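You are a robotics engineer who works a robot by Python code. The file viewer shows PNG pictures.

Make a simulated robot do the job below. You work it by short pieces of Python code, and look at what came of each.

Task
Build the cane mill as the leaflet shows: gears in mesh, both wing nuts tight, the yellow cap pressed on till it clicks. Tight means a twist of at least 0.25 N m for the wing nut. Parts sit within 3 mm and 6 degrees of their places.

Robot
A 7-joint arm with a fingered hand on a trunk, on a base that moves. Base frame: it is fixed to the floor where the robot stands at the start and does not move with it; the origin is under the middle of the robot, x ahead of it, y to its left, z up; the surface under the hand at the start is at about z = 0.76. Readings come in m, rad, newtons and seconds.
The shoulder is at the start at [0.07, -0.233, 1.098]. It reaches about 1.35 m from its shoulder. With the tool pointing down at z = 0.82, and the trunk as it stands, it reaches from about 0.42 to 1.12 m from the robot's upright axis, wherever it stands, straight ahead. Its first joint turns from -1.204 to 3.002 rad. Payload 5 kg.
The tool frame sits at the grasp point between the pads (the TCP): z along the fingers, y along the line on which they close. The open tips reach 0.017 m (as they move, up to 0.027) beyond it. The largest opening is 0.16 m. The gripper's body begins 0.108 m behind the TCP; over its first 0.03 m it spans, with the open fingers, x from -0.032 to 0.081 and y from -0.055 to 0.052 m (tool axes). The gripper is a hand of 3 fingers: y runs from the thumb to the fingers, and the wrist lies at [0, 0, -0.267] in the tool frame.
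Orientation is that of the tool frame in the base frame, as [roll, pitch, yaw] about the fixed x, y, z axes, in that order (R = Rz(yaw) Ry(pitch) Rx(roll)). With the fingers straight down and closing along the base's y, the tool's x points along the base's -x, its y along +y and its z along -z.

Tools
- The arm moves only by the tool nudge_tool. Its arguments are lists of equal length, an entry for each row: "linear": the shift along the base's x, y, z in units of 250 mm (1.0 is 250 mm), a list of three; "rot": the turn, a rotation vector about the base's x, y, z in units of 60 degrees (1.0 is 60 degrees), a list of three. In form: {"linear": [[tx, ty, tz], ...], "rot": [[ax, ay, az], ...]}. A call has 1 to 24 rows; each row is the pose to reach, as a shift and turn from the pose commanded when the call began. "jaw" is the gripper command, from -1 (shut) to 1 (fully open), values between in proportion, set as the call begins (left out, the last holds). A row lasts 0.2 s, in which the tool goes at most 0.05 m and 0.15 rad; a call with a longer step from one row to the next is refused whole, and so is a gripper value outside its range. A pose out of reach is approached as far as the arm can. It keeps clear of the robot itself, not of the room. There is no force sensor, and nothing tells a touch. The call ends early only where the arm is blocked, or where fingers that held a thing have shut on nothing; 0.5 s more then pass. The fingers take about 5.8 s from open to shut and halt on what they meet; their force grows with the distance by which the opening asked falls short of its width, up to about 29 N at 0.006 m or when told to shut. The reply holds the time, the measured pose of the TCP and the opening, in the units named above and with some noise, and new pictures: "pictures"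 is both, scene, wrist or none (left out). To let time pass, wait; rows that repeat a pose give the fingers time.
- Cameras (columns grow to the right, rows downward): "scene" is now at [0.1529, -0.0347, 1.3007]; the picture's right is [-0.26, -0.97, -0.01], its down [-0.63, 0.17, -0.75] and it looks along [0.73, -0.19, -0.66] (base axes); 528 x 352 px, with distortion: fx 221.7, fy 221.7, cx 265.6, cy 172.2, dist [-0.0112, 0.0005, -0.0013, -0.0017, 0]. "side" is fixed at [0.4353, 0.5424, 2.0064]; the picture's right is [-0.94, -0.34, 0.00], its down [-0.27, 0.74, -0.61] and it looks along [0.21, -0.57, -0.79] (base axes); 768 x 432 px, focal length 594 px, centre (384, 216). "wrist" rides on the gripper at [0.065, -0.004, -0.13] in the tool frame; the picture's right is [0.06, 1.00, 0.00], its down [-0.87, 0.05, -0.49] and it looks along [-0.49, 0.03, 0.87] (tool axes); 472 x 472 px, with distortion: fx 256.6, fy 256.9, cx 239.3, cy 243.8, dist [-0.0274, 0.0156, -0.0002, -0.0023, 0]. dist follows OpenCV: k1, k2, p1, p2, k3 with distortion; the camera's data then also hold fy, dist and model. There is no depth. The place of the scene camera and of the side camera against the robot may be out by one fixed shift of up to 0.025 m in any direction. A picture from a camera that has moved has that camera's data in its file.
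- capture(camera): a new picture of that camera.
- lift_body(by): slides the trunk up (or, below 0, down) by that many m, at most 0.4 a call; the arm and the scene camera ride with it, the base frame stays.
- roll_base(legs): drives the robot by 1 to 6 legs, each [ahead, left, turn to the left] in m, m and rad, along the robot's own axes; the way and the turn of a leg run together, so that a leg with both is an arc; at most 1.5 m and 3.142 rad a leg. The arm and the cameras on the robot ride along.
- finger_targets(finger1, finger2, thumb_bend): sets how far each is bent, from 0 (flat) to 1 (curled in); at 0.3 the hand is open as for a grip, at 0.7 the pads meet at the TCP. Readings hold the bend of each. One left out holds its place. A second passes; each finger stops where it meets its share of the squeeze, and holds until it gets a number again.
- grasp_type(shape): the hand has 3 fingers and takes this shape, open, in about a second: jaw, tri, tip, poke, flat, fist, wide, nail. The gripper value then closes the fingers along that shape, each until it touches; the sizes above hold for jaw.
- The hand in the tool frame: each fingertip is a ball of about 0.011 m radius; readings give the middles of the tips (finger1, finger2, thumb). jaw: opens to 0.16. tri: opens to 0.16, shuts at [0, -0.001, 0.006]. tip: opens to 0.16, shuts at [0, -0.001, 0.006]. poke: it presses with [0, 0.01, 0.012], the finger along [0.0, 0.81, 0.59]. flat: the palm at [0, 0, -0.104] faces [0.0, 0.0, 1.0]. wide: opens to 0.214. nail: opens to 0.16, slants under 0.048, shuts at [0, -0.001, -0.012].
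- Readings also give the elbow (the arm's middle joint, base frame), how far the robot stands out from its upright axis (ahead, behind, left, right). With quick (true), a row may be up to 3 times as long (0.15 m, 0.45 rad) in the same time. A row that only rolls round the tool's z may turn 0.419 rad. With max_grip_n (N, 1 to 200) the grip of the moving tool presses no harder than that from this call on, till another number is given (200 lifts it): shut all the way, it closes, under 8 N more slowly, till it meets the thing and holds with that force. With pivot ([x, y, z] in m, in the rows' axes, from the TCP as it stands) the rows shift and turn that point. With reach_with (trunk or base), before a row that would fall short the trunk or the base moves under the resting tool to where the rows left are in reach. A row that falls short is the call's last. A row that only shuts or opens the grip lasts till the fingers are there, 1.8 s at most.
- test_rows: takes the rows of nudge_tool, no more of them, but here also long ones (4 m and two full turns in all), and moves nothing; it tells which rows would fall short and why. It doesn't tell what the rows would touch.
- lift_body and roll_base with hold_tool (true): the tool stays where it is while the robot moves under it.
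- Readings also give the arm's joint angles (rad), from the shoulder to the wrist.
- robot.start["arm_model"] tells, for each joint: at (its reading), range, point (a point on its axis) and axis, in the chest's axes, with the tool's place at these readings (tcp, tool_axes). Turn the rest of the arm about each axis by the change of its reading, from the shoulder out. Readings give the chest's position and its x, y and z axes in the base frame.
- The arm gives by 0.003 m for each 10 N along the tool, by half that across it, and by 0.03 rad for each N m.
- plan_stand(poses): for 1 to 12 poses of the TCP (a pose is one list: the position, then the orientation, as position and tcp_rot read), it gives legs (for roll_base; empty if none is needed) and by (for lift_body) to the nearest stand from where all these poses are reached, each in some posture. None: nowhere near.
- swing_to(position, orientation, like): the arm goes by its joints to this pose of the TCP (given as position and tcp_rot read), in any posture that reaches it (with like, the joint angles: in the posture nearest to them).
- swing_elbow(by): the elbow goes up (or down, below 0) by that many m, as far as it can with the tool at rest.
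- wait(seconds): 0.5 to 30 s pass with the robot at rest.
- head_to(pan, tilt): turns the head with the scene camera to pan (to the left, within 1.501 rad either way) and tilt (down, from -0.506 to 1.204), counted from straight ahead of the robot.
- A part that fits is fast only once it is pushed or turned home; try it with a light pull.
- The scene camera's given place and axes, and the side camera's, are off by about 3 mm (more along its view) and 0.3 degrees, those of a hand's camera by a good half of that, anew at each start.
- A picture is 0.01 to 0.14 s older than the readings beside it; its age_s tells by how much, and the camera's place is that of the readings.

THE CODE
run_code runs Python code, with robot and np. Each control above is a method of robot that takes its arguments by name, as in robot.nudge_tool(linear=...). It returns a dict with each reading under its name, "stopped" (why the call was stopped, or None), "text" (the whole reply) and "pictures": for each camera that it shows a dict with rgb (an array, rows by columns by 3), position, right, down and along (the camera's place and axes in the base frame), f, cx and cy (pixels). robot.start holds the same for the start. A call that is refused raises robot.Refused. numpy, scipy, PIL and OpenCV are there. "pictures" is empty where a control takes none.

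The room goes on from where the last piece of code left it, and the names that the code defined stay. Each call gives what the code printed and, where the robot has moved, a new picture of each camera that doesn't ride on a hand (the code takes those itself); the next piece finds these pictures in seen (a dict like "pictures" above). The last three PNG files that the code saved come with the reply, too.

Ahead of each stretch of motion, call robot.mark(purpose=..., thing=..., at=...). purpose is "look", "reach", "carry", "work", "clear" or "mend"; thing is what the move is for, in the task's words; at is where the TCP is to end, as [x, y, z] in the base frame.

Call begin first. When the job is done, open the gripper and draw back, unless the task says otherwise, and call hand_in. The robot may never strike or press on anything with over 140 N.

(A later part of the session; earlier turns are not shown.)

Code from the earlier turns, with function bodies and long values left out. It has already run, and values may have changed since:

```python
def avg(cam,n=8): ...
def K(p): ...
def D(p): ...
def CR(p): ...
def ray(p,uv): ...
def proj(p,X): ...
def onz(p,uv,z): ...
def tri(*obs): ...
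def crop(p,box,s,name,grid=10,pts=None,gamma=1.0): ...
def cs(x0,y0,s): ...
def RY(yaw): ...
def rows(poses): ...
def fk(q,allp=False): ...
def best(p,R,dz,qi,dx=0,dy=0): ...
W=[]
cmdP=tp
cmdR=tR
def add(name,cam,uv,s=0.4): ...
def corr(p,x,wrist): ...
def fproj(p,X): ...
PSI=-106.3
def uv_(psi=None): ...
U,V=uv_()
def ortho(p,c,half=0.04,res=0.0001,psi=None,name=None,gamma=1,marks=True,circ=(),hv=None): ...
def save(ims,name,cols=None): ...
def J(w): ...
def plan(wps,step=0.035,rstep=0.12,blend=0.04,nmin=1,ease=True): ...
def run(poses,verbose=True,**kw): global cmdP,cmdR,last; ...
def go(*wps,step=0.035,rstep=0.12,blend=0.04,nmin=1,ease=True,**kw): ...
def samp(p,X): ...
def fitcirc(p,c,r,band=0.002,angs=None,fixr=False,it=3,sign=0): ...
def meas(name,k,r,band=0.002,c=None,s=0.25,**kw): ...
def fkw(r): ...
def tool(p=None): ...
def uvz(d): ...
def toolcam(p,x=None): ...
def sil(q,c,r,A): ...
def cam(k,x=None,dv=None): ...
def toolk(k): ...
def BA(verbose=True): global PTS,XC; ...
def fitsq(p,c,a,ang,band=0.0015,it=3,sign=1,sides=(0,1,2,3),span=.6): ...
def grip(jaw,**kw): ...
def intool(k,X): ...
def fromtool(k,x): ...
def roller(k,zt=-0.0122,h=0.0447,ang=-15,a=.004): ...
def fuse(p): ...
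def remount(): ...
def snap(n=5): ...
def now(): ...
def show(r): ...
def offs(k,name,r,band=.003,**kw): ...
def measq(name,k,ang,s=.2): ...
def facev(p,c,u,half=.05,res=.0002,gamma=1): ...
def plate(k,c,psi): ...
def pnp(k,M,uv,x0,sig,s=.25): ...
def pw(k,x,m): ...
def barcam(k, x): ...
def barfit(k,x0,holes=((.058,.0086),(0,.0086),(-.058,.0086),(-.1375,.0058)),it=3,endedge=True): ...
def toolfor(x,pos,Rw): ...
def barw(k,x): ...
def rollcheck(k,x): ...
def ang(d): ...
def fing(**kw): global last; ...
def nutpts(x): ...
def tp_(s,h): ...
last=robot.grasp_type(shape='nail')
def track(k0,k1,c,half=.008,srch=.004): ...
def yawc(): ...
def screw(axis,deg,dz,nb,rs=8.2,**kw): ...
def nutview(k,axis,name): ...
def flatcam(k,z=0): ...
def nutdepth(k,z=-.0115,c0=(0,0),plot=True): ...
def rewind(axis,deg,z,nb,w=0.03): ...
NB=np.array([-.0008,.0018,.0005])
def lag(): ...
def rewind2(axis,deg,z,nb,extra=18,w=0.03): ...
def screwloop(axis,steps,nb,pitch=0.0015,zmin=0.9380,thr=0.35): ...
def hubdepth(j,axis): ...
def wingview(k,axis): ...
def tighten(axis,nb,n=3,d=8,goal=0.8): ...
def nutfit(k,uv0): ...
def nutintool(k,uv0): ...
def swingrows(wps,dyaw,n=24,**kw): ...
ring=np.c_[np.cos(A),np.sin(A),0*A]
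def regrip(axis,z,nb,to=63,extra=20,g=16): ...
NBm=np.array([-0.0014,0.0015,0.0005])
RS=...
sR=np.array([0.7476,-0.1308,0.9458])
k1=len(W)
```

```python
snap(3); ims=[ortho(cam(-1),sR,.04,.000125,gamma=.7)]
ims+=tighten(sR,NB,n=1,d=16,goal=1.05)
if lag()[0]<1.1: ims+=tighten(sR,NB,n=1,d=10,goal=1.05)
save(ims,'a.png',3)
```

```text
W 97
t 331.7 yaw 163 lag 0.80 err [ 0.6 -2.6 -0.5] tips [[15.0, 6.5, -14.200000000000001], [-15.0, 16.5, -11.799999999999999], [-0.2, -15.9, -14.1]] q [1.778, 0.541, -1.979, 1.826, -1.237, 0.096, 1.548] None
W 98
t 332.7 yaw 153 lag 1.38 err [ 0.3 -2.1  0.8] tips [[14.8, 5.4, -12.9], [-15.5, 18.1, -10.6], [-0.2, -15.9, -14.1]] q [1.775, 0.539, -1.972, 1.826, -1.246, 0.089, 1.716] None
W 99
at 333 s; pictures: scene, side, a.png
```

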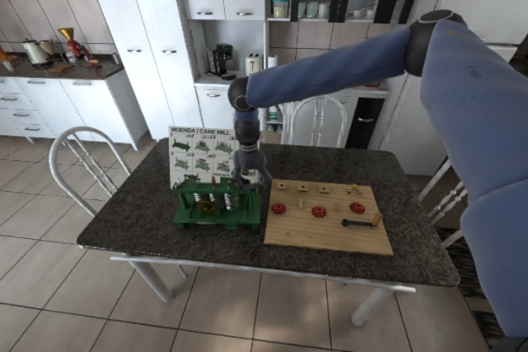

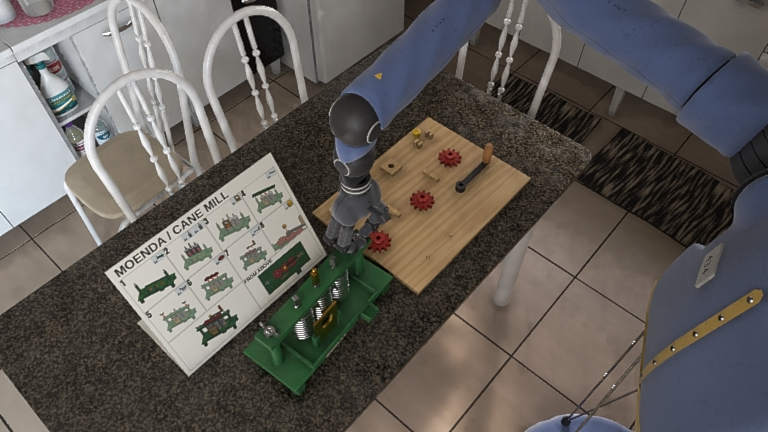

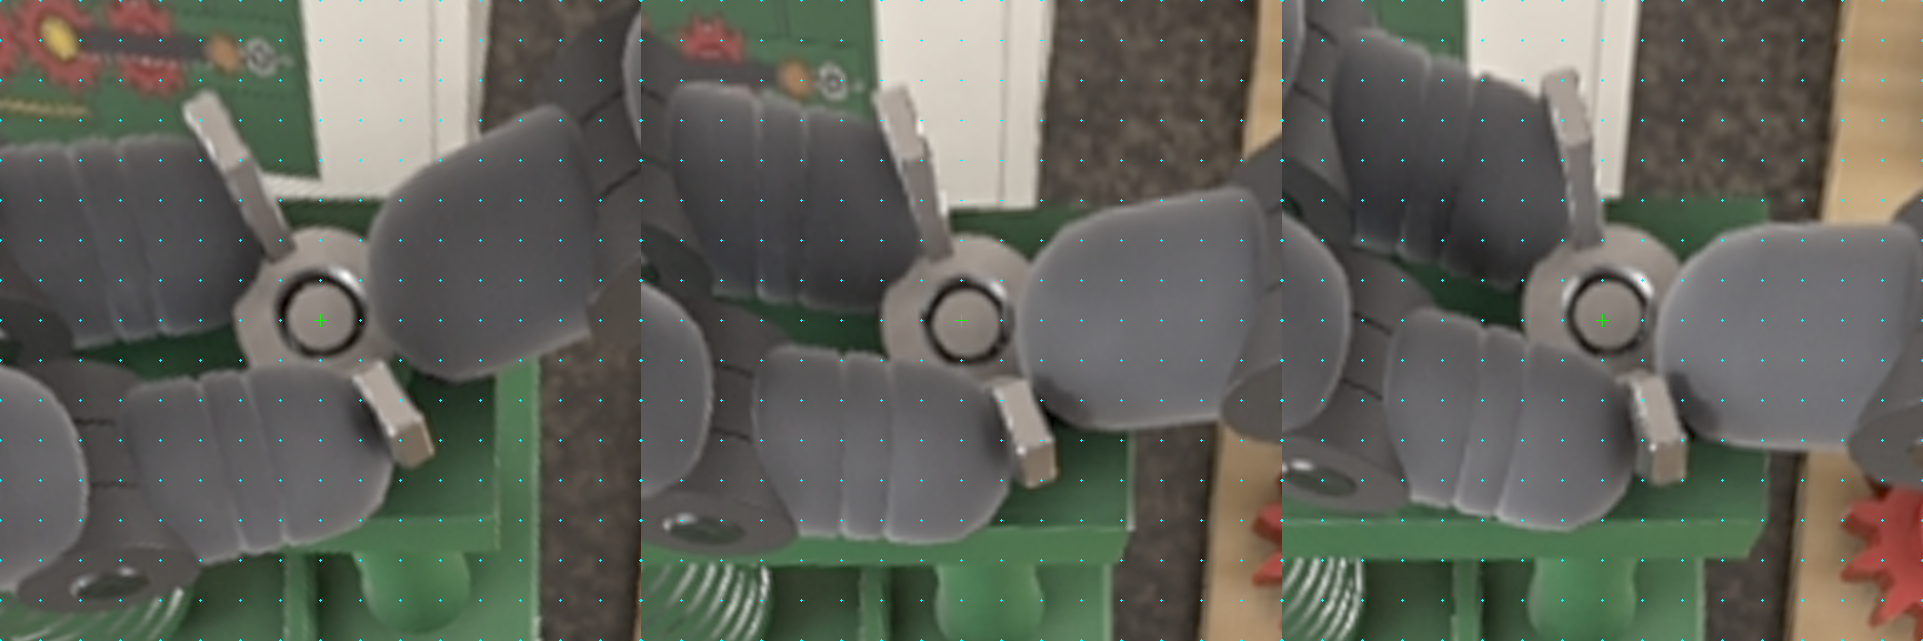

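```python
robot.mark(purpose='clear',thing='second wing nut',at=[0.7465,-0.1315,0.972])
grip(J(0.036))
G={'g1':(np.array([0.7437,-0.2451,0.793]),-14),'g2':(np.array([0.6814,-0.407,0.793]),-4.5),'g3':(np.array([0.6565,-0.5783,0.793]),-21)}
up=cmdP.copy(); up[2]=0.970
go((up,None),step=0.018)
snap(4); a=ortho(cam(-1),sR,.05,.000125,gamma=.7)
g=G['g2'][0]; Rg=RY(PSI-4.5)
robot.mark(purpose='reach',thing='middle gear',at=[g[0],g[1],0.782])
wps=[((0.738,-0.155,0.990),RY(160)),((0.69,-0.37,0.90),RY(-122)),((g[0],g[1],0.835),Rg)]
ps=plan(wps,step=0.04,rstep=0.145,blend=0.06); print(len(ps),robot.test_rows(**rows(ps[:24]))['text'].split('\n')[0])
run(ps,jaw=J(0.04))
snap(6); k=len(W)-1
save([a,crop(W[k],(140,110,340,310),4,None,gamma=.8,pts=fproj(cam(k),[g]),grid=20)],'a.png')
```

```text
t 334.2 tool [ 0.747  -0.1333  0.9365] err uvz mm [ 0.9  1.2 -0.5] yaw 153.11 rot err uvz [0.01 0.01 0.11] w 0.0381 stop None
   q [1.775, 0.543, -1.97, 1.824, -1.246, 0.091, 1.731] tips [[0.015, 0.0284, -0.0114], [-0.015, 0.0293, -0.0118], [-0.0001, -0.0309, -0.0132]]
t 335.5 tool [ 0.7472 -0.1348  0.9702] err uvz mm [2.4 1.8 0.2] yaw 153.08 rot err uvz [0.04 0.01 0.08] w 0.0379 stop None
   q [1.855, 0.536, -2.016, 1.841, -1.223, 0.152, 1.749] tips [[0.015, 0.0284, -0.0114], [-0.015, 0.0293, -0.0118], [-0.0001, -0.0309, -0.0132]]
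W 100
14 every row is in reach
t 338.7 tool [ 0.6814 -0.4066  0.8359] err uvz mm [-0.4 -0.1  0.9] yaw -110.86 rot err uvz [ 0.02  0.07 -0.06] w 0.0397 stop None
   q [1.747, 0.97, -2.152, 1.887, -1.126, -0.042, -0.326] tips [[0.0147, 0.0307, -0.0125], [-0.0145, 0.032, -0.0126], [-0.0003, -0.0316, -0.0127]]
W 101
at 339 s; pictures: scene, side, a.png
```

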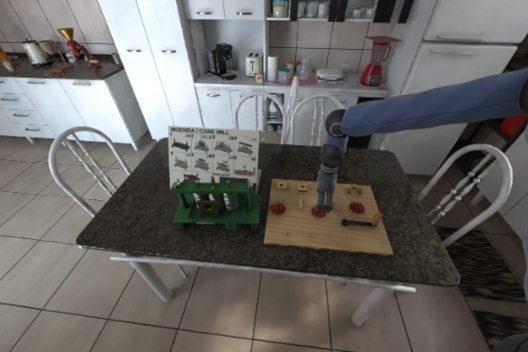

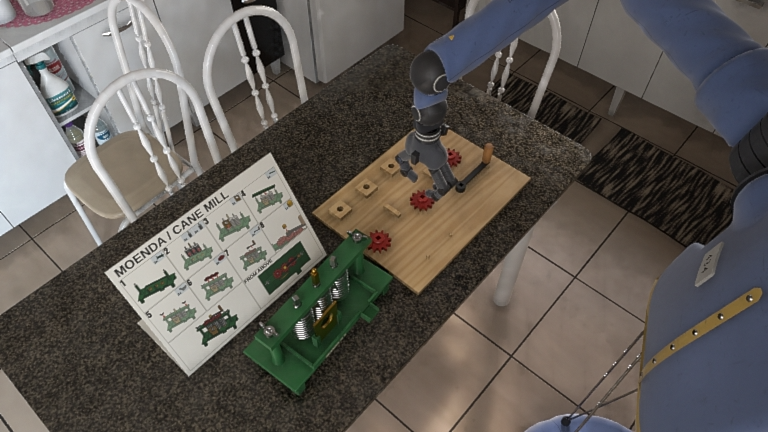

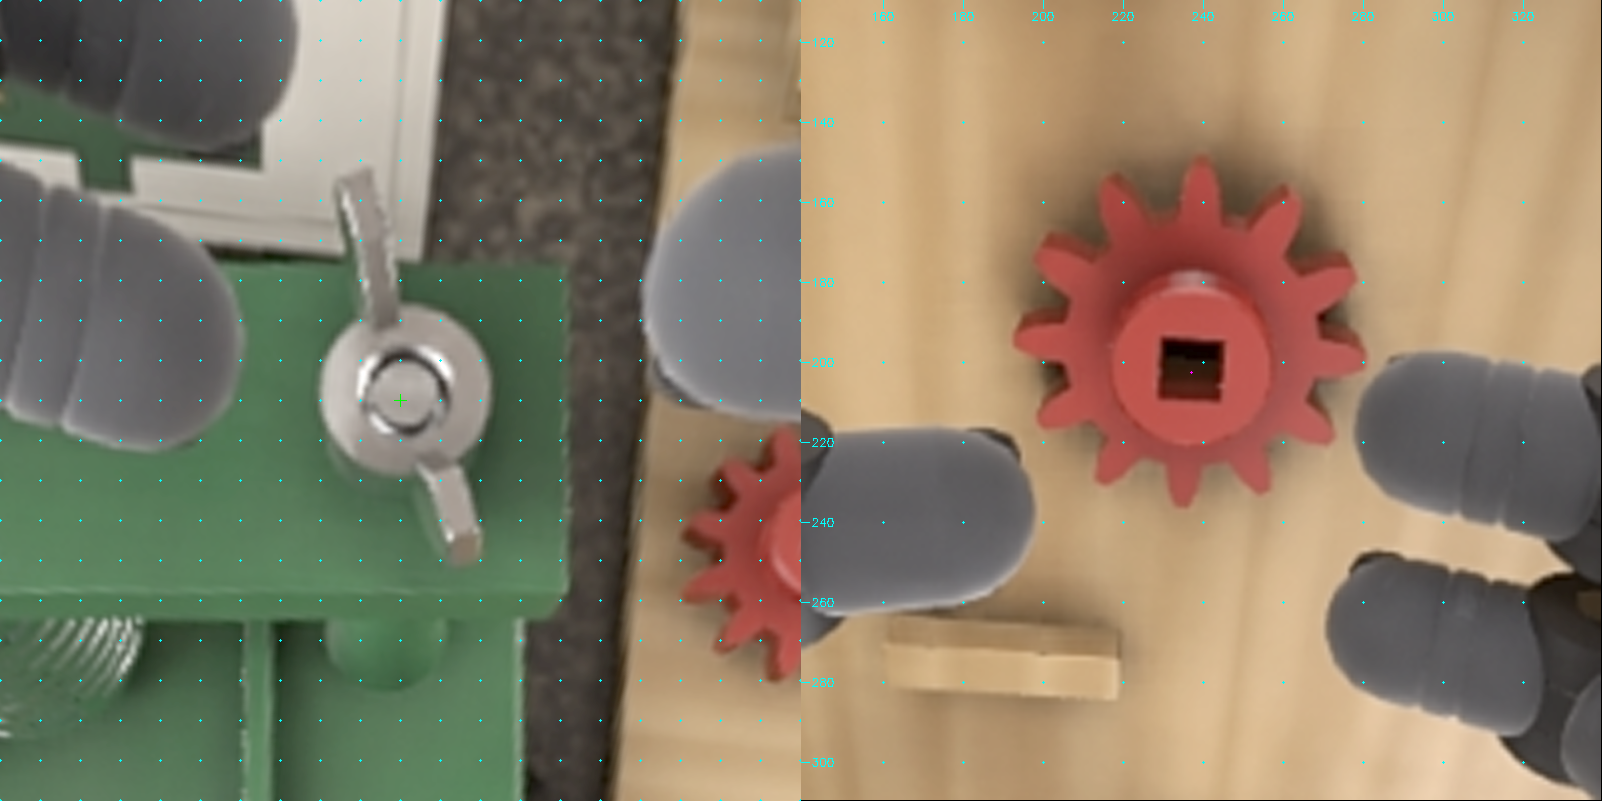

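```python
k=101;q=cam(k); g=G['g2'][0]
c,r,e,n=fitcirc(q,g,0.014,0.0015); print('hub',c,r,e,n)
cq,a_,an,e=fitsq(q,c,0.0057,-4.5,0.0012,sign=1); print('sq',cq,a_,an,e)
def teeth(q,c,an,sel=range(12),rr=(0.0285,0.031),verbose=False):
    # centre and phase from the tooth flanks' redness profile
    c=np.array(c,float)
    def red(X):
        s=samp(q,X); return (s[...,0]-s[...,1])/(s[...,0]+s[...,1]+1)
    out=[]
    for i in sel:
        th=np.radians(an+30*i+np.linspace(-15,15,121)); R_=np.linspace(*rr,5)
        X=c+R_[:,None,None]*(np.cos(th)[:,None]*U+np.sin(th)[:,None]*V)[None]
        v=red(X).mean(0); w=np.clip((v-v.min())/(v.max()-v.min())-.3,0,.4); out.append(np.degrees((w*th).sum()/w.sum())-30*i)
    return np.array(out)
print(teeth(q,[c[0],c[1],.781],an).round(1))
# hub top triangulated with an older view
for j in (78,45,46,52,53):
    print(j,fproj(cam(j),[g]).round(1))
save([ortho(q,[c[0],c[1],.781],.04,.0001,gamma=.8,circ=(0.014,0.0335)),ortho(q,c,.04,.0001,gamma=.8,circ=(0.014,))],'a.png')
```

```text
hub [ 0.6813 -0.4073  0.793 ] 0.014045745422661012 0.19844451429477677 72
sq [ 0.6813 -0.4074  0.793 ] 0.00569959619773523 -5.068761309433796 0.08161768596120492
[-4.3 -4.8 -5.9 -5.3 -4.2 -4.2 -4.6 -5.1 -5.2 -3.4 -3.4 -3.7]
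78 [[350.  337.9]]
45 [[362.4  97.9]]
46 [[364.4 -17.6]]
52 [[-50.  -18.4]]
53 [[386.8 274. ]]
at 339 s; pictures: a.png
```

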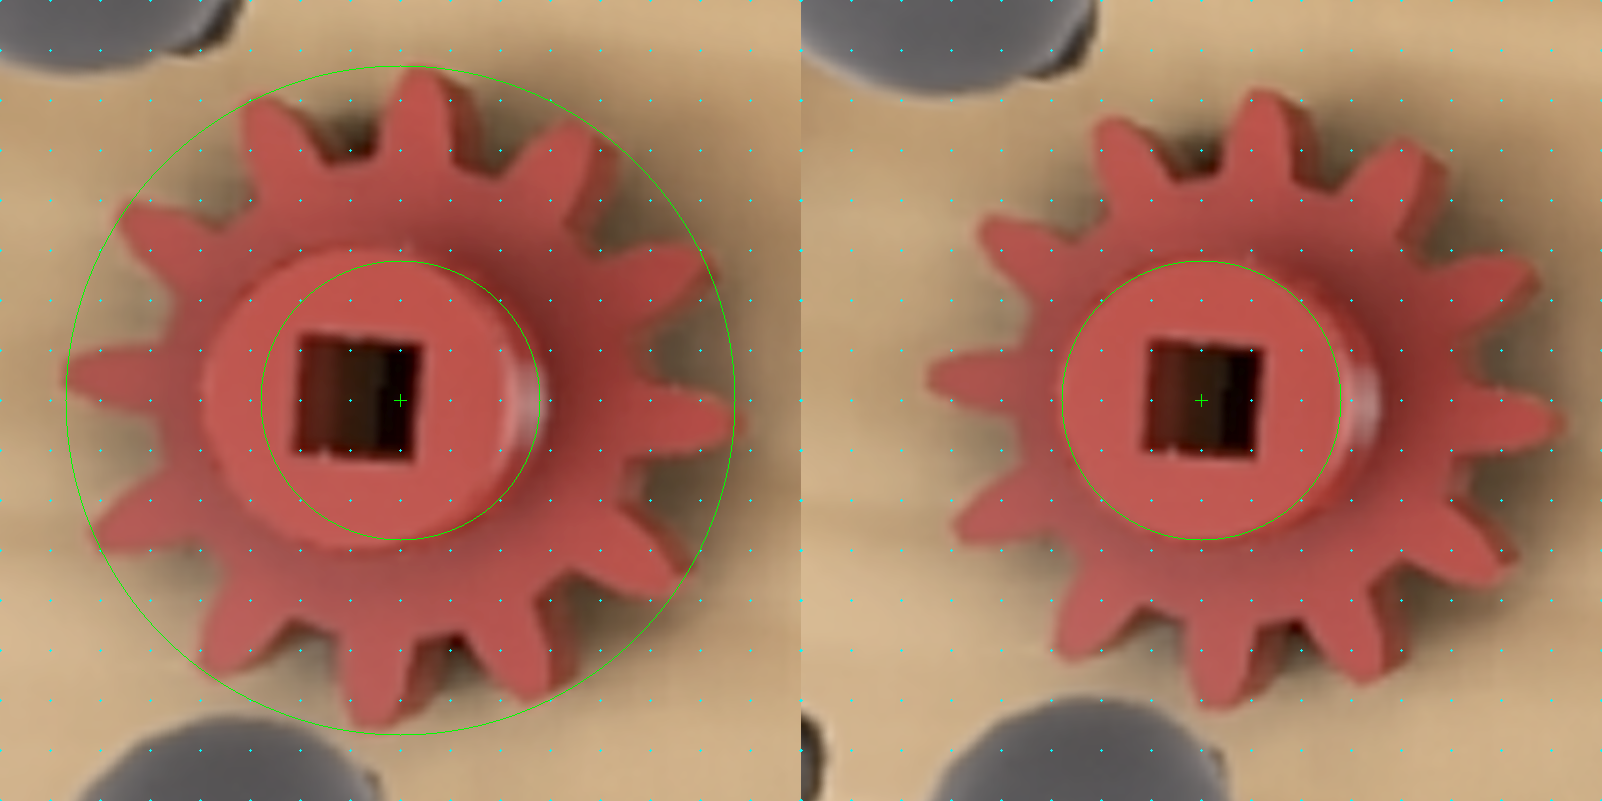

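```python
g=cq.copy(); GB=np.array([0,0.0035,0])
pg=g-Rg.apply(GB); pg[2]=0.7850; a=pg.copy(); a[2]=0.81
go((a,Rg),(pg,None),step=0.02,blend=0.01)
snap(4); k=len(W)-1; q=cam(k)
cq2,a_,an,e=fitsq(q,g,0.0057,-4.5,0.002,sign=1); print('sq',cq2,a_,an,e,intool(k,cq2))
save([crop(W[k],(160,160,320,320),6,None,gamma=.8,pts=fproj(q,[g,cq2]))],'a.png')
```

```text
t 339.9 tool [ 0.686  -0.4096  0.7847] err uvz mm [ 0.6  1.7 -0.3] yaw -110.99 rot err uvz [-0.03  0.01 -0.19] w 0.0397 stop None
   q [1.665, 0.948, -2.155, 1.829, -1.066, -0.077, -0.36] tips [[0.0147, 0.0307, -0.0125], [-0.0145, 0.032, -0.0126], [-0.0003, -0.0316, -0.0127]]
W 102
sq [ 0.6814 -0.4075  0.793 ] 0.005751187173828307 -4.389336325847777 0.06465741941878062 [-0.0003  0.0051 -0.0083]
at 340 s; pictures: scene, side, a.png
```

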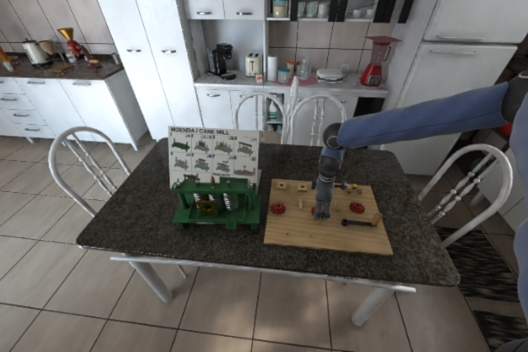

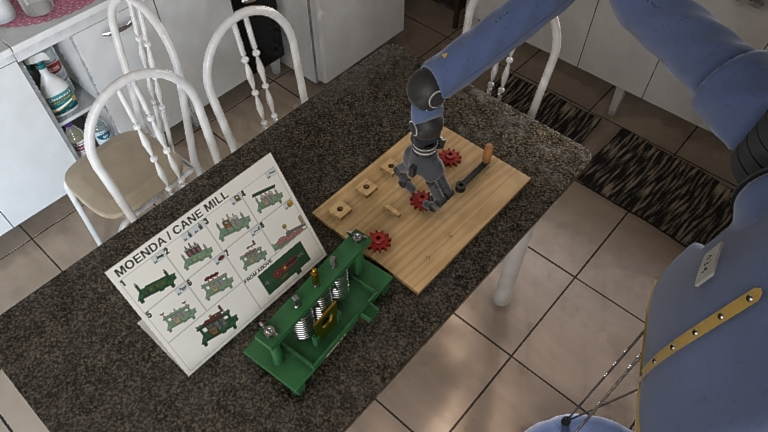

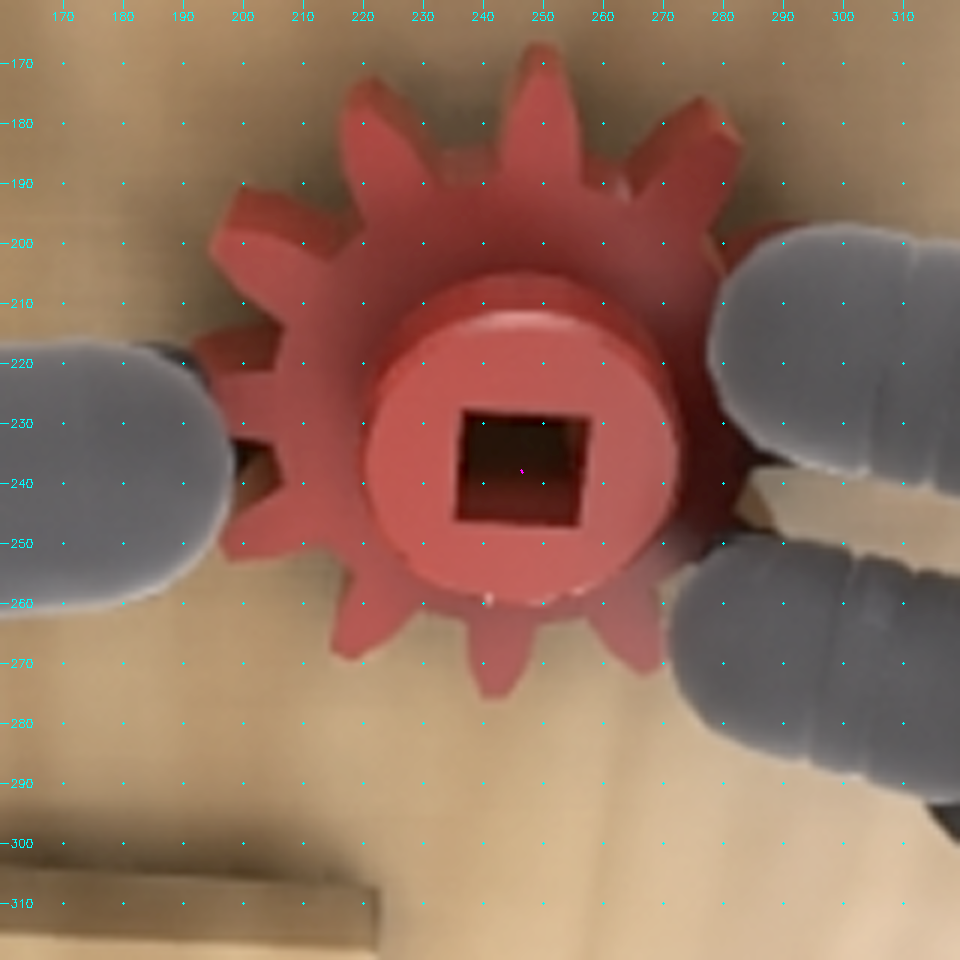

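```python
p=cmdP+Rg.apply([0,0.0005,0]); p[2]=0.7820
go((p,None),step=0.004)
grip(-1,max_grip_n=10)
snap(4); k1=len(W)-1
def gearintool(k,z=-0.011,c0=(0,0.0035),a0=0):
    fc=flatcam(k,z); best=None
    for du in (-.002,0,.002):
        for dv in (-.002,0,.002):
            r=fitsq(fc,U*(c0[0]+du)-V*(c0[1]+dv),0.0057,a0,0.0015,sign=0)
            sc=r[3]+abs(r[1]-.0057)*1e3
            if best is None or sc<best[0]: best=(sc,r)
    c,a_,an,e=best[1]; return np.array([c@U,-c@V,z]),a_,an,e
print(gearintool(k1))
if 0.010<last['grip_width']<0.03:
    robot.mark(purpose='carry',thing='middle gear',at=[0.790,0.0013,0.949])
    p=cmdP.copy(); run([(p+[0,0,d],cmdR) for d in (.006,.014,.024,.032)])
    snap(4); print(gearintool(len(W)-1))
save([crop(W[j],(160,160,320,320),6,None,gamma=.8) for j in range(k1,len(W))],'a.png')
```

```text
t 340.6 tool [ 0.6851 -0.4091  0.7828] err uvz mm [0.4 1.1 0.8] yaw -111.01 rot err uvz [ 0.05  0.07 -0.21] w 0.0398 stop None
   q [1.662, 0.949, -2.155, 1.829, -1.063, -0.08, -0.36] tips [[0.0151, 0.0305, -0.0129], [-0.0145, 0.032, -0.0126], [-0.0003, -0.0316, -0.0127]]
t 342.4 tool [ 0.685  -0.409   0.7823] err uvz mm [0.3 1.  0.3] yaw -111.02 rot err uvz [ 0.05  0.07 -0.22] w 0.0222 stop None
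   q [1.66, 0.949, -2.155, 1.829, -1.061, -0.08, -0.36] tips [[0.0152, 0.021, -0.0112], [-0.0153, 0.0214, -0.0122], [0.0005, -0.0217, -0.0142]]
W 103
(array([-0.0008,  0.0021, -0.011 ]), np.float64(0.005787103241679149), np.float64(-1.0256983544916114), np.float64(0.046660470676752365))
STOPPED t: 343.7
position: [0.6855, -0.4082, 0.8155]
tcp_rot: [-3.141, 0.002, -1.937]
grip_width: 0.0077
shape: nail
bend: [0.73, 0.73, 0.6]
fingertips: [[0.0156, 0.0141, -0.0111], [-0.0148, 0.0138, -0.0105], [-0.0003, -0.0174, -0.0136]]
joint angles: [1.712, 0.962, -2.154, 1.861, -1.1, -0.058, -0.34]
elbow: [0.4155, -0.6756, 1.3754]
joints allow a turn about the tool's z of: [3.316, -2.618]
trunk travel left (down, up): [-0.736, 0.204]
robot x, y, heading: [-0.0007, 0.0023, -0.002]
stands out: [0.767, 0.28, 0.28, 0.781]
chest position: [0.0053, -0.0069, 1.3453]
chest axes: [[1.0, 0.0, -0.0041], [0.0, 1.0, 0.0051], [0.0041, -0.0051, 1.0]]
head pan, tilt: [-0.262, 0.714]
stopped in row 4: the held thing left the tool; the commanded pose is now the measured one
t 343.7 tool [ 0.685  -0.4086  0.8144] err uvz mm [-0.1  0.9  0.4] yaw -110.97 rot err uvz [ 0.06  0.12 -0.17] w 0.0077 stop stopped in row 4: the held thing left the tool; the commanded pose is now the measured one
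   q [1.712, 0.962, -2.154, 1.861, -1.1, -0.058, -0.34] tips [[0.0156, 0.0141, -0.0111], [-0.0148, 0.0138, -0.0105], [-0.0003, -0.0174, -0.0136]]
W 104
(array([-0.0026,  0.004 , -0.011 ]), np.float64(0.006046941447668457), np.float64(12.298671612349661), np.float64(0.4690958928313428))
at 344 s; pictures: scene, side, a.png
```

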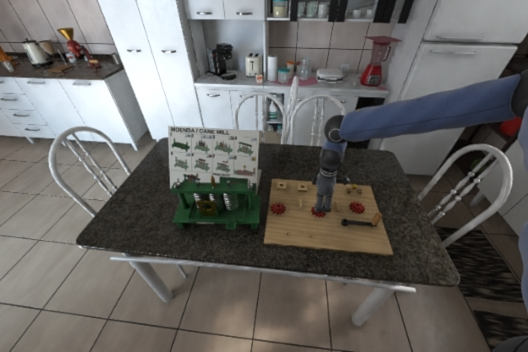

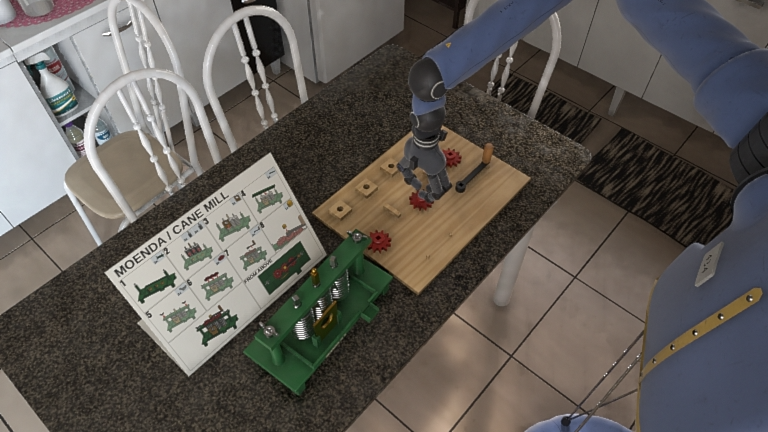

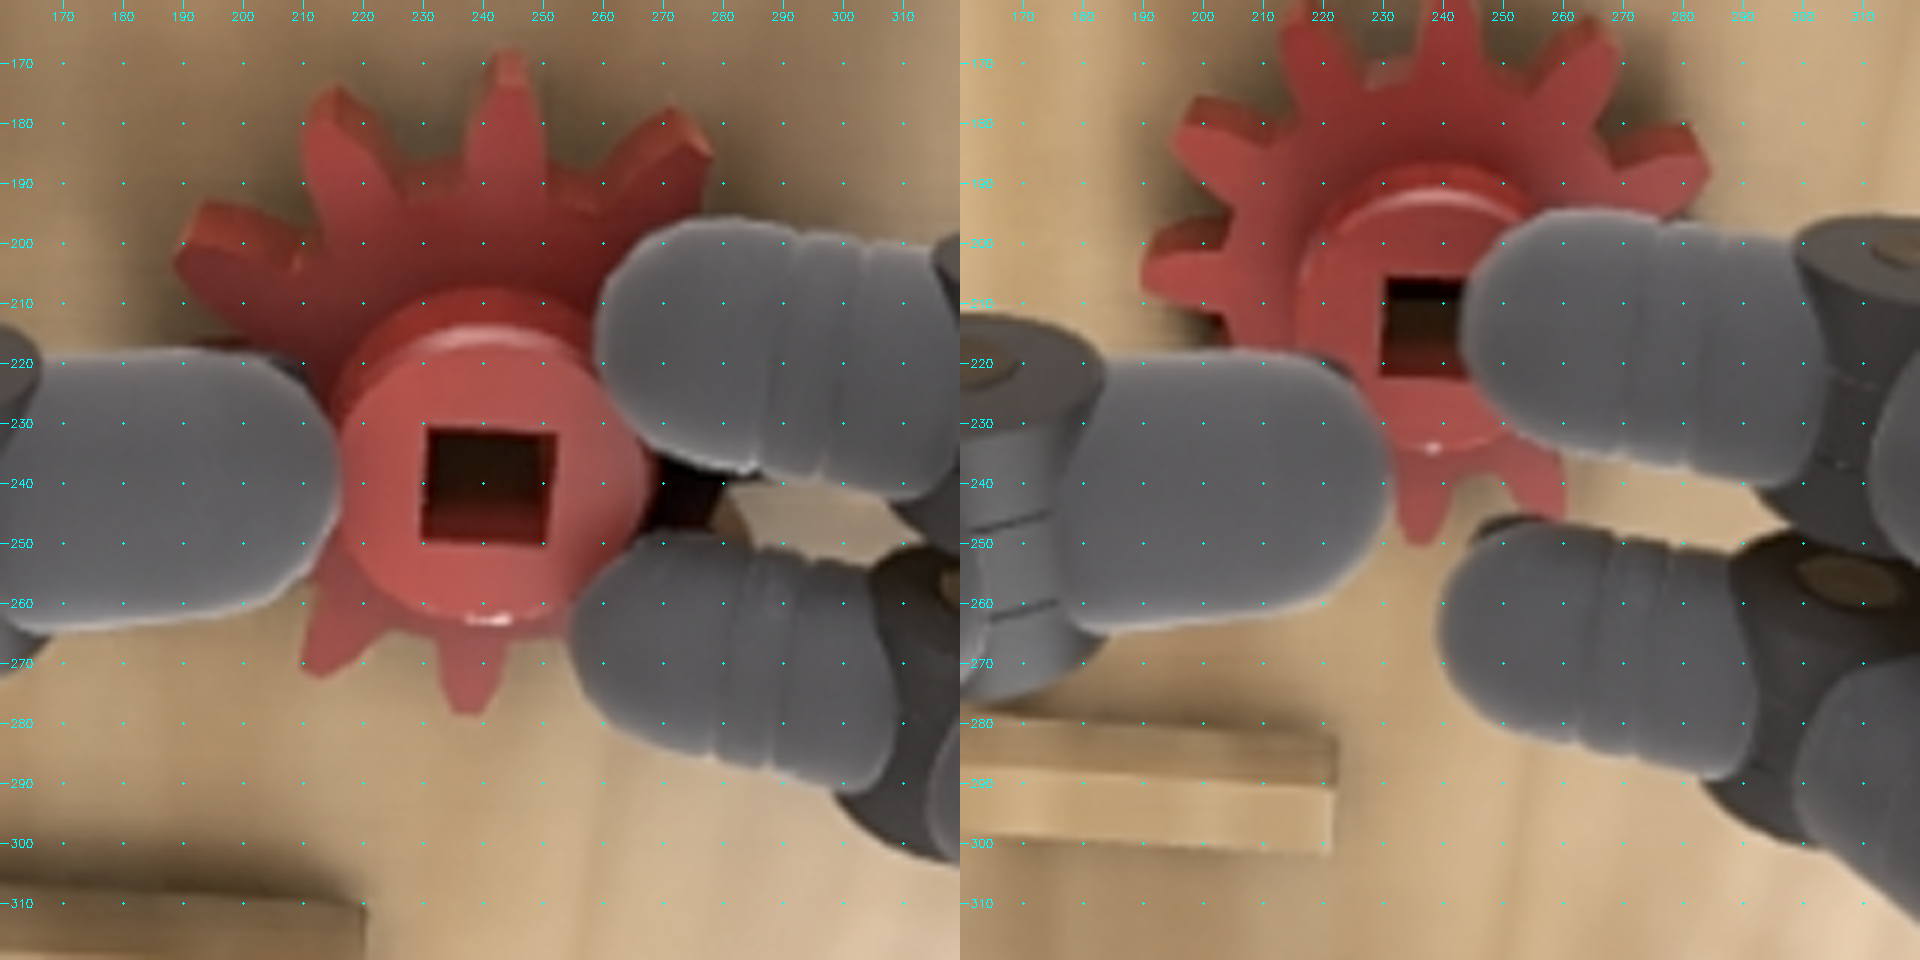

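```python
cmdP,cmdR=now(); print(cmdP,np.degrees(cmdR.as_euler('xyz')))
for j in range(0,56):
    r=W[j]['r']; print(j,r.get('shape'),r['grip_width'],W[j]['P'],(W[j]['P']-W[j]['cmd'][0]).round(4),np.degrees(W[j]['R'].as_euler('xyz')).round(0),r['fingertips'][0],r['fingertips'][2])
save([crop(W[47],(0,130,472,330),4,None,gamma=.7,grid=20),crop(W[48],(0,130,472,330),4,None,gamma=.7,grid=20)],'a.png',1)
```

```text
[ 0.685  -0.4086  0.8144] [-179.9478    0.1228 -110.9672]
Traceback (most recent call last):
  File "code130", line 3, in <module>
    r=W[j]['r']; print(j,r.get('shape'),r['grip_width'],W[j]['P'],(W[j]['P']-W[j]['cmd'][0]).round(4),np.degrees(W[j]['R'].as_euler('xyz')).round(0),r['fingertips'][0],r['fingertips'][2])
                                                                             ~~~~^^^^^^^
KeyError: 'cmd'
at 344 s; pictures: none, as the robot has not moved
```

```python
for j in range(0,56):
    r=W[j]['r']; print(j,r.get('shape'),r['grip_width'],W[j]['P'],(W[j]['P']-W[j].get('cmd',[W[j]['P']])[0]).round(4),np.degrees(W[j]['R'].as_euler('xyz')).round(0),r['fingertips'][0],r['fingertips'][2])
save([crop(W[47],(0,130,472,330),4,None,gamma=.7,grid=20),crop(W[48],(0,130,472,330),4,None,gamma=.7,grid=20)],'a.png',1)
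```

```text
0 jaw 0.1596 [ 0.5587 -0.7826  1.0554] [0. 0. 0.] [180.  -0. 180.] [0.0155, 0.0897, 0.0069] [0.0005, -0.0925, 0.0048]
1 jaw 0.1597 [ 0.7397 -0.4993  1.1005] [0. 0. 0.] [ 180.    0. -108.] [0.0147, 0.0898, 0.0057] [0.0005, -0.0925, 0.0048]
2 jaw 0.0838 [ 0.8723 -0.3028  0.9654] [0. 0. 0.] [ 180.   -0. -110.] [0.0151, 0.053, 0.0065] [0.0005, -0.0535, 0.0051]
3 jaw 0.0712 [ 0.8741 -0.2996  0.8612] [0. 0. 0.] [ 180.   -0. -117.] [0.0154, 0.0459, 0.0066] [0.0002, -0.0484, 0.0051]
4 jaw 0.0452 [ 0.874  -0.3015  0.859 ] [0. 0. 0.] [ 180.   -0. -116.] [0.0148, 0.0354, 0.0058] [-0.0002, -0.0335, 0.0045]
5 jaw 0.0452 [0.8064 0.0592 0.9635] [0. 0. 0.] [ 180.    0. -106.] [0.0148, 0.0354, 0.0058] [-0.0002, -0.0335, 0.0045]
6 jaw 0.0452 [0.8058 0.059  0.924 ] [0. 0. 0.] [ 180.    0. -106.] [0.0148, 0.0354, 0.0058] [-0.0002, -0.0335, 0.0045]
7 jaw 0.0452 [0.8066 0.0609 0.9025] [0. 0. 0.] [ 180.    0. -106.] [0.0148, 0.0354, 0.0058] [-0.0002, -0.0335, 0.0045]
8 jaw 0.0756 [ 0.7736 -0.0537  0.9993] [ 0.0015 -0.0008 -0.0007] [-180.    0. -106.] [0.0147, 0.0479, 0.0062] [0.0002, -0.0498, 0.0044]
9 jaw 0.0756 [ 0.8344 -0.3923  0.9144] [-0.0011  0.0019 -0.0006] [ 180.    0. -112.] [0.0147, 0.0479, 0.0062] [0.0002, -0.0498, 0.0044]
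10 jaw 0.0756 [ 0.8356 -0.3958  0.8608] [ 0.     -0.0008 -0.0002] [ 180.    0. -112.] [0.0147, 0.0479, 0.0062] [0.0002, -0.0498, 0.0044]
11 jaw 0.0467 [ 0.8362 -0.3964  0.8594] [ 0.0006 -0.0014 -0.0016] [ 180.    0. -112.] [0.0148, 0.0353, 0.0058] [0.0, -0.0335, 0.0037]
12 jaw 0.0467 [ 0.7896 -0.0033  0.9277] [ 0.0019 -0.0009 -0.0003] [ 180.    0. -107.] [0.0148, 0.0353, 0.0058] [0.0, -0.0335, 0.0037]
13 jaw 0.0467 [0.7896 0.0013 0.9217] [ 0.002  -0.0005  0.0001] [ 180.    0. -107.] [0.0148, 0.0353, 0.0058] [0.0, -0.0335, 0.0037]
14 jaw 0.0467 [0.788  0.0018 0.9029] [-0.0002  0.0006  0.0014] [ 180.    0. -107.] [0.0148, 0.0353, 0.0058] [0.0, -0.0335, 0.0037]
15 jaw 0.0754 [ 0.7972 -0.4849  0.9167] [-0.0014  0.0022  0.0017] [ 180.   -0. -108.] [0.0145, 0.0479, 0.0064] [-0.0001, -0.0501, 0.0047]
16 jaw 0.0754 [ 0.7977 -0.4876  0.8618] [-0.0008 -0.0002  0.0008] [-180.    0. -106.] [0.0145, 0.0479, 0.0064] [-0.0001, -0.0501, 0.0047]
17 jaw 0.0463 [ 0.7973 -0.4872  0.8614] [-0.0012  0.0002  0.0004] [-180.    0. -106.] [0.0148, 0.0338, 0.0063] [0.0005, -0.0347, 0.0039]
18 jaw 0.0461 [ 0.7712 -0.0559  0.9296] [0.001  0.0017 0.0006] [-180.    0. -107.] [0.0148, 0.0338, 0.0063] [0.0005, -0.0347, 0.0039]
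19 jaw 0.0461 [ 0.7729 -0.0526  0.9237] [0.001  0.0002 0.0011] [-180.    0. -106.] [0.0148, 0.0338, 0.0063] [0.0005, -0.0347, 0.0039]
20 jaw 0.0463 [ 0.7718 -0.0532  0.9051] [ 0.0004 -0.0002  0.0026] [-180.    0. -107.] [0.0148, 0.0338, 0.0063] [0.0005, -0.0347, 0.0039]
21 jaw 0.0757 [ 0.7719 -0.0529  0.9004] [ 0.0005  0.0001 -0.0021] [-180.    0. -107.] [0.0154, 0.0483, 0.0057] [0.0002, -0.0503, 0.0039]
22 jaw 0.0758 [ 0.7635 -0.2057  0.9868] [-0.0009  0.0028  0.0005] [ 180.    0. -107.] [0.0153, 0.0487, 0.0068] [0.0002, -0.0503, 0.0039]
23 jaw 0.03 [ 0.7503 -0.6176  0.8947] [ 0.0044 -0.0001 -0.0003] [ 180.    0. -112.] [0.015, 0.0246, 0.0064] [0.0003, -0.0264, 0.0051]
24 jaw 0.0173 [ 0.7454 -0.6154  0.8592] [0.0003 0.0019 0.0011] [ 180.    0. -112.] [0.0144, 0.0178, 0.0054] [-0.0005, -0.0178, 0.0038]
25 jaw 0.0 [ 0.7464 -0.6165  0.8578] [0.0008 0.0009 0.0012] [-180.    0. -112.] [0.0149, 0.0108, 0.0072] [-0.0005, -0.0135, 0.0052]
26 jaw 0.0007 [0.7537 0.0445 0.9535] [0.0023 0.0015 0.0009] [ 180.    0. -106.] [0.0151, 0.0102, 0.0058] [-0.0001, -0.0122, 0.0037]
27 jaw 0.0007 [0.7477 0.0444 0.9422] [ 0.0015 -0.0003  0.0011] [ 180.    0. -106.] [0.0151, 0.0102, 0.0058] [-0.0001, -0.0122, 0.0037]
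28 jaw 0.0008 [0.7464 0.0448 0.9325] [ 0.0005  0.0003 -0.0006] [ 180.    0. -106.] [0.0151, 0.0102, 0.0058] [-0.0001, -0.0122, 0.0037]
29 jaw 0.0006 [0.7474 0.0435 0.9187] [ 0.0003 -0.0007  0.0032] [ 180.    0. -106.] [0.0151, 0.0102, 0.0058] [-0.0001, -0.0122, 0.0037]
30 fingers 0.0225 [0.7469 0.045  0.9175] [-0.0002  0.0008  0.002 ] [ 180.    0. -106.] [0.0147, 0.0198, 0.0059] [-0.0005, -0.0146, 0.0046]
31 fingers 0.0212 [0.7534 0.0427 0.947 ] [0.0005 0.0002 0.0015] [ 180.    0. -106.] [0.0147, 0.0198, 0.0059] [0.0002, -0.0125, 0.0044]
32 jaw 0.063 [ 0.6012 -0.3284  0.8456] [-0.0009 -0.0016  0.0023] [ 180.   -0. -111.] [0.0148, 0.0417, 0.0053] [0.0001, -0.0439, 0.0051]
33 jaw 0.0536 [ 0.6031 -0.3279  0.8003] [ 0.0004 -0.0009  0.0033] [ 165.   -0. -112.] [0.0158, 0.0367, 0.0058] [-0.0004, -0.0379, 0.0039]
34 jaw 0.0516 [ 0.6036 -0.328   0.8005] [ 0.0013 -0.0017  0.0055] [ 166.    0. -112.] [0.0158, 0.0367, 0.0058] [-0.0003, -0.0374, 0.0054]
35 jaw 0.053 [ 0.5999 -0.326   0.7981] [-0.0003  0.      0.0014] [ 170.    0. -112.] [0.0158, 0.0367, 0.0058] [0.0008, -0.0387, 0.0049]
36 jaw 0.0402 [ 0.6012 -0.3275  0.7954] [ 0.0005 -0.0012  0.0006] [ 172.    0. -111.] [0.0155, 0.0297, 0.0062] [-0.0004, -0.0307, 0.0047]
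37 jaw 0.0398 [ 0.6    -0.3255  0.8164] [-0.0007  0.0008 -0.0004] [ 172.    0. -111.] [0.0155, 0.0297, 0.0062] [-0.0004, -0.0307, 0.0047]
38 jaw 0.0398 [0.7843 0.0009 1.0185] [-0.0012 -0.0019  0.0003] [-168.   -0. -106.] [0.0151, 0.0313, 0.0058] [0.0, -0.0311, 0.0045]
39 jaw 0.0398 [0.7866 0.0019 0.9993] [ 0.0007 -0.0007  0.0002] [-169.   -0. -106.] [0.0151, 0.0313, 0.0058] [0.0, -0.0311, 0.0045]
40 jaw 0.04 [0.7854 0.0022 0.9647] [-0.0005 -0.0003 -0.0007] [-169.   -0. -106.] [0.0151, 0.0313, 0.0058] [0.0, -0.0311, 0.0045]
41 jaw 0.04 [0.786  0.0022 0.954 ] [-0.0002 -0.0002 -0.0004] [-169.   -0. -106.] [0.0151, 0.0313, 0.0058] [0.0, -0.0311, 0.0045]
42 jaw 0.04 [0.7865 0.0024 0.9416] [0.0003 0.     0.0002] [-169.   -0. -106.] [0.0151, 0.0313, 0.0058] [0.0, -0.0311, 0.0045]
43 jaw 0.04 [0.7845 0.0029 0.9379] [-0.0017  0.0005  0.0015] [-169.   -0. -106.] [0.0155, 0.0307, 0.006] [0.0, -0.0311, 0.0045]
44 jaw 0.0597 [0.7848 0.0014 0.9352] [-0.0014 -0.001  -0.0012] [-169.   -0. -106.] [0.0154, 0.0408, 0.0063] [-0.0003, -0.0416, 0.0046]
45 jaw 0.0598 [ 0.7132 -0.3145  0.8279] [-0.      0.0006 -0.0003] [180.   0. -66.] [0.0154, 0.0408, 0.0063] [-0.0003, -0.0416, 0.0046]
46 jaw 0.0585 [ 0.6642 -0.283   0.8207] [-0.0017  0.0003  0.0005] [-180.    0.  -58.] [0.015, 0.04, 0.0057] [0.0003, -0.041, 0.0044]
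47 jaw 0.0585 [ 0.6671 -0.2844  0.7933] [ 0.0013 -0.0007  0.0006] [180.   0. -58.] [0.015, 0.04, 0.0057] [0.0003, -0.041, 0.0044]
48 fingers 0.0116 [ 0.6662 -0.2838  0.7934] [ 0.0004 -0.0001  0.0007] [180.  -0. -58.] [0.0153, 0.0216, 0.0093] [-0.0002, 0.0037, -0.0005]
49 fingers 0.1238 [ 0.6652 -0.2848  0.8245] [-0.0006 -0.0011  0.0018] [180.   0. -58.] [0.0147, 0.0681, 0.0121] [0.0002, -0.0701, 0.009]
50 fingers 0.1681 [ 0.6259 -0.2912  0.7877] [-0.0006 -0.0018 -0.0018] [ 180.    0. -105.] [0.0151, 0.0902, 0.0056] [0.0004, -0.0925, 0.0047]
51 fingers 0.1684 [ 0.6038 -0.2826  0.7964] [-0.0012  0.001  -0.0007] [-180.    0. -105.] [0.0151, 0.0902, 0.0056] [0.0004, -0.0925, 0.0047]
52 fingers 0.1683 [ 0.5836 -0.2778  0.8163] [ 0.0011 -0.0002 -0.0005] [ 180.    0. -105.] [0.0151, 0.0902, 0.0056] [0.0004, -0.0925, 0.0047]
53 nail 0.0334 [ 0.669  -0.29    0.8145] [ 0.0002  0.0007 -0.0005] [-180.    0.   25.] [0.0154, 0.0263, -0.0127] [0.0001, -0.0291, -0.0129]
54 nail 0.0251 [ 0.6683 -0.2873  0.7706] [ 0.0018  0.0007 -0.0006] [-180.   -0.   25.] [0.0142, 0.0234, -0.0105] [-0.0001, -0.025, -0.0126]
55 nail 0.0111 [ 0.6662 -0.2884  0.771 ] [0.0006 0.     0.0013] [-180.   -0.   25.] [0.0153, 0.0149, -0.0123] [0.0009, -0.0195, -0.0138]
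at 344 s; pictures: a.png
```

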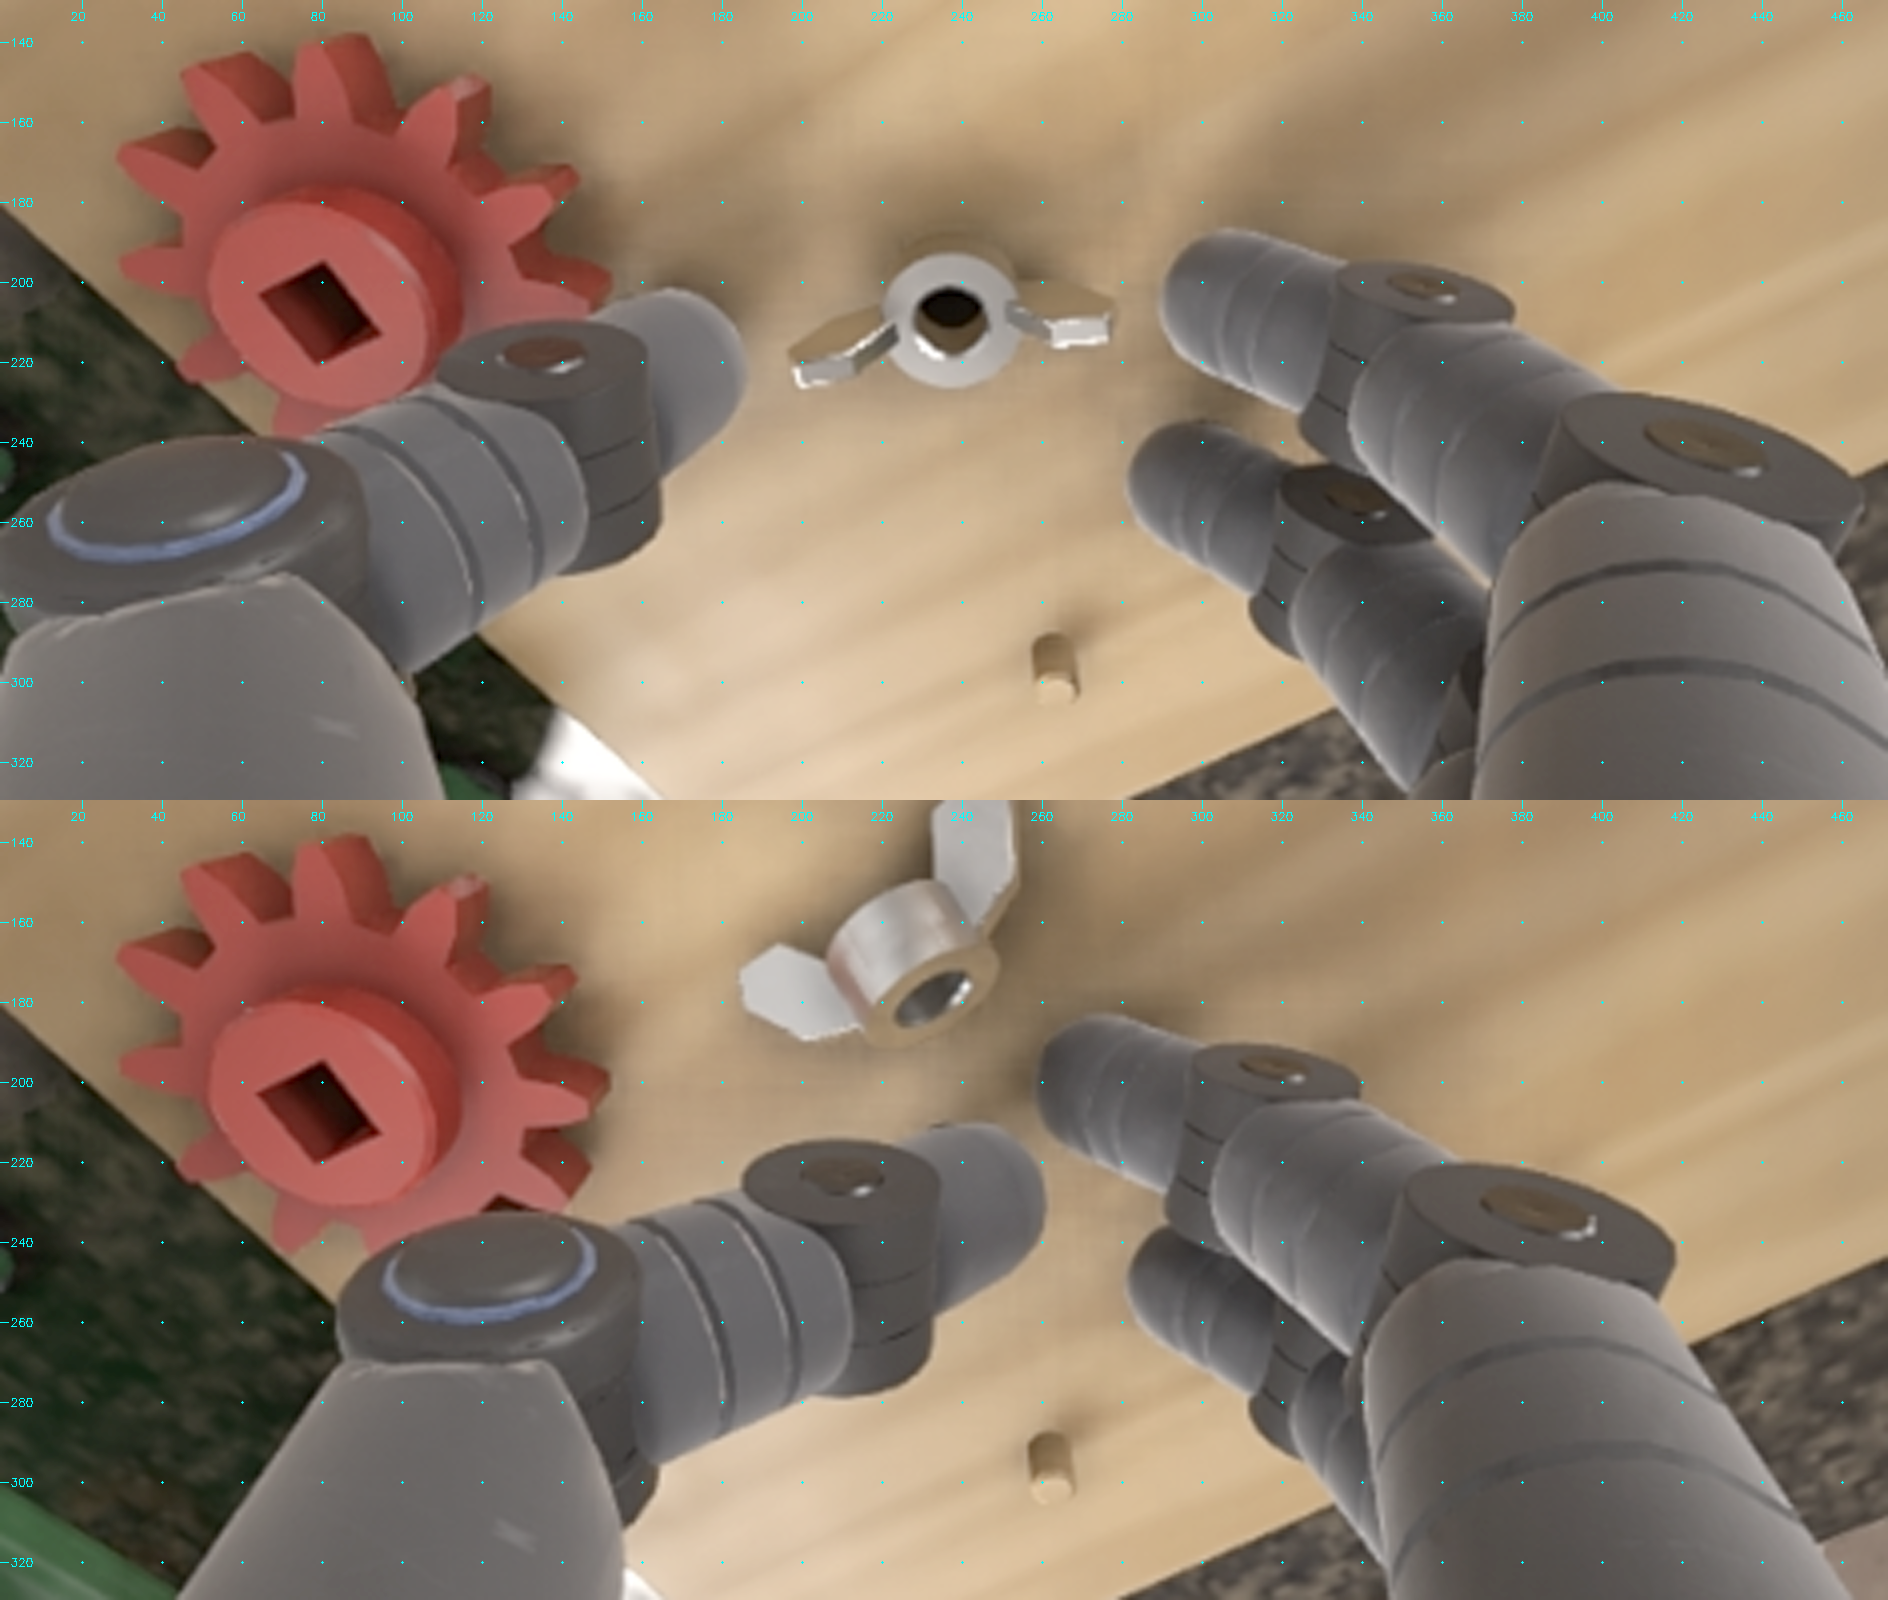

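```python
save([crop(W[48],(22,130,162,250),13,None,gamma=.7,grid=10)],'a.png',1)
```

```text
at 344 s; pictures: a.png
```

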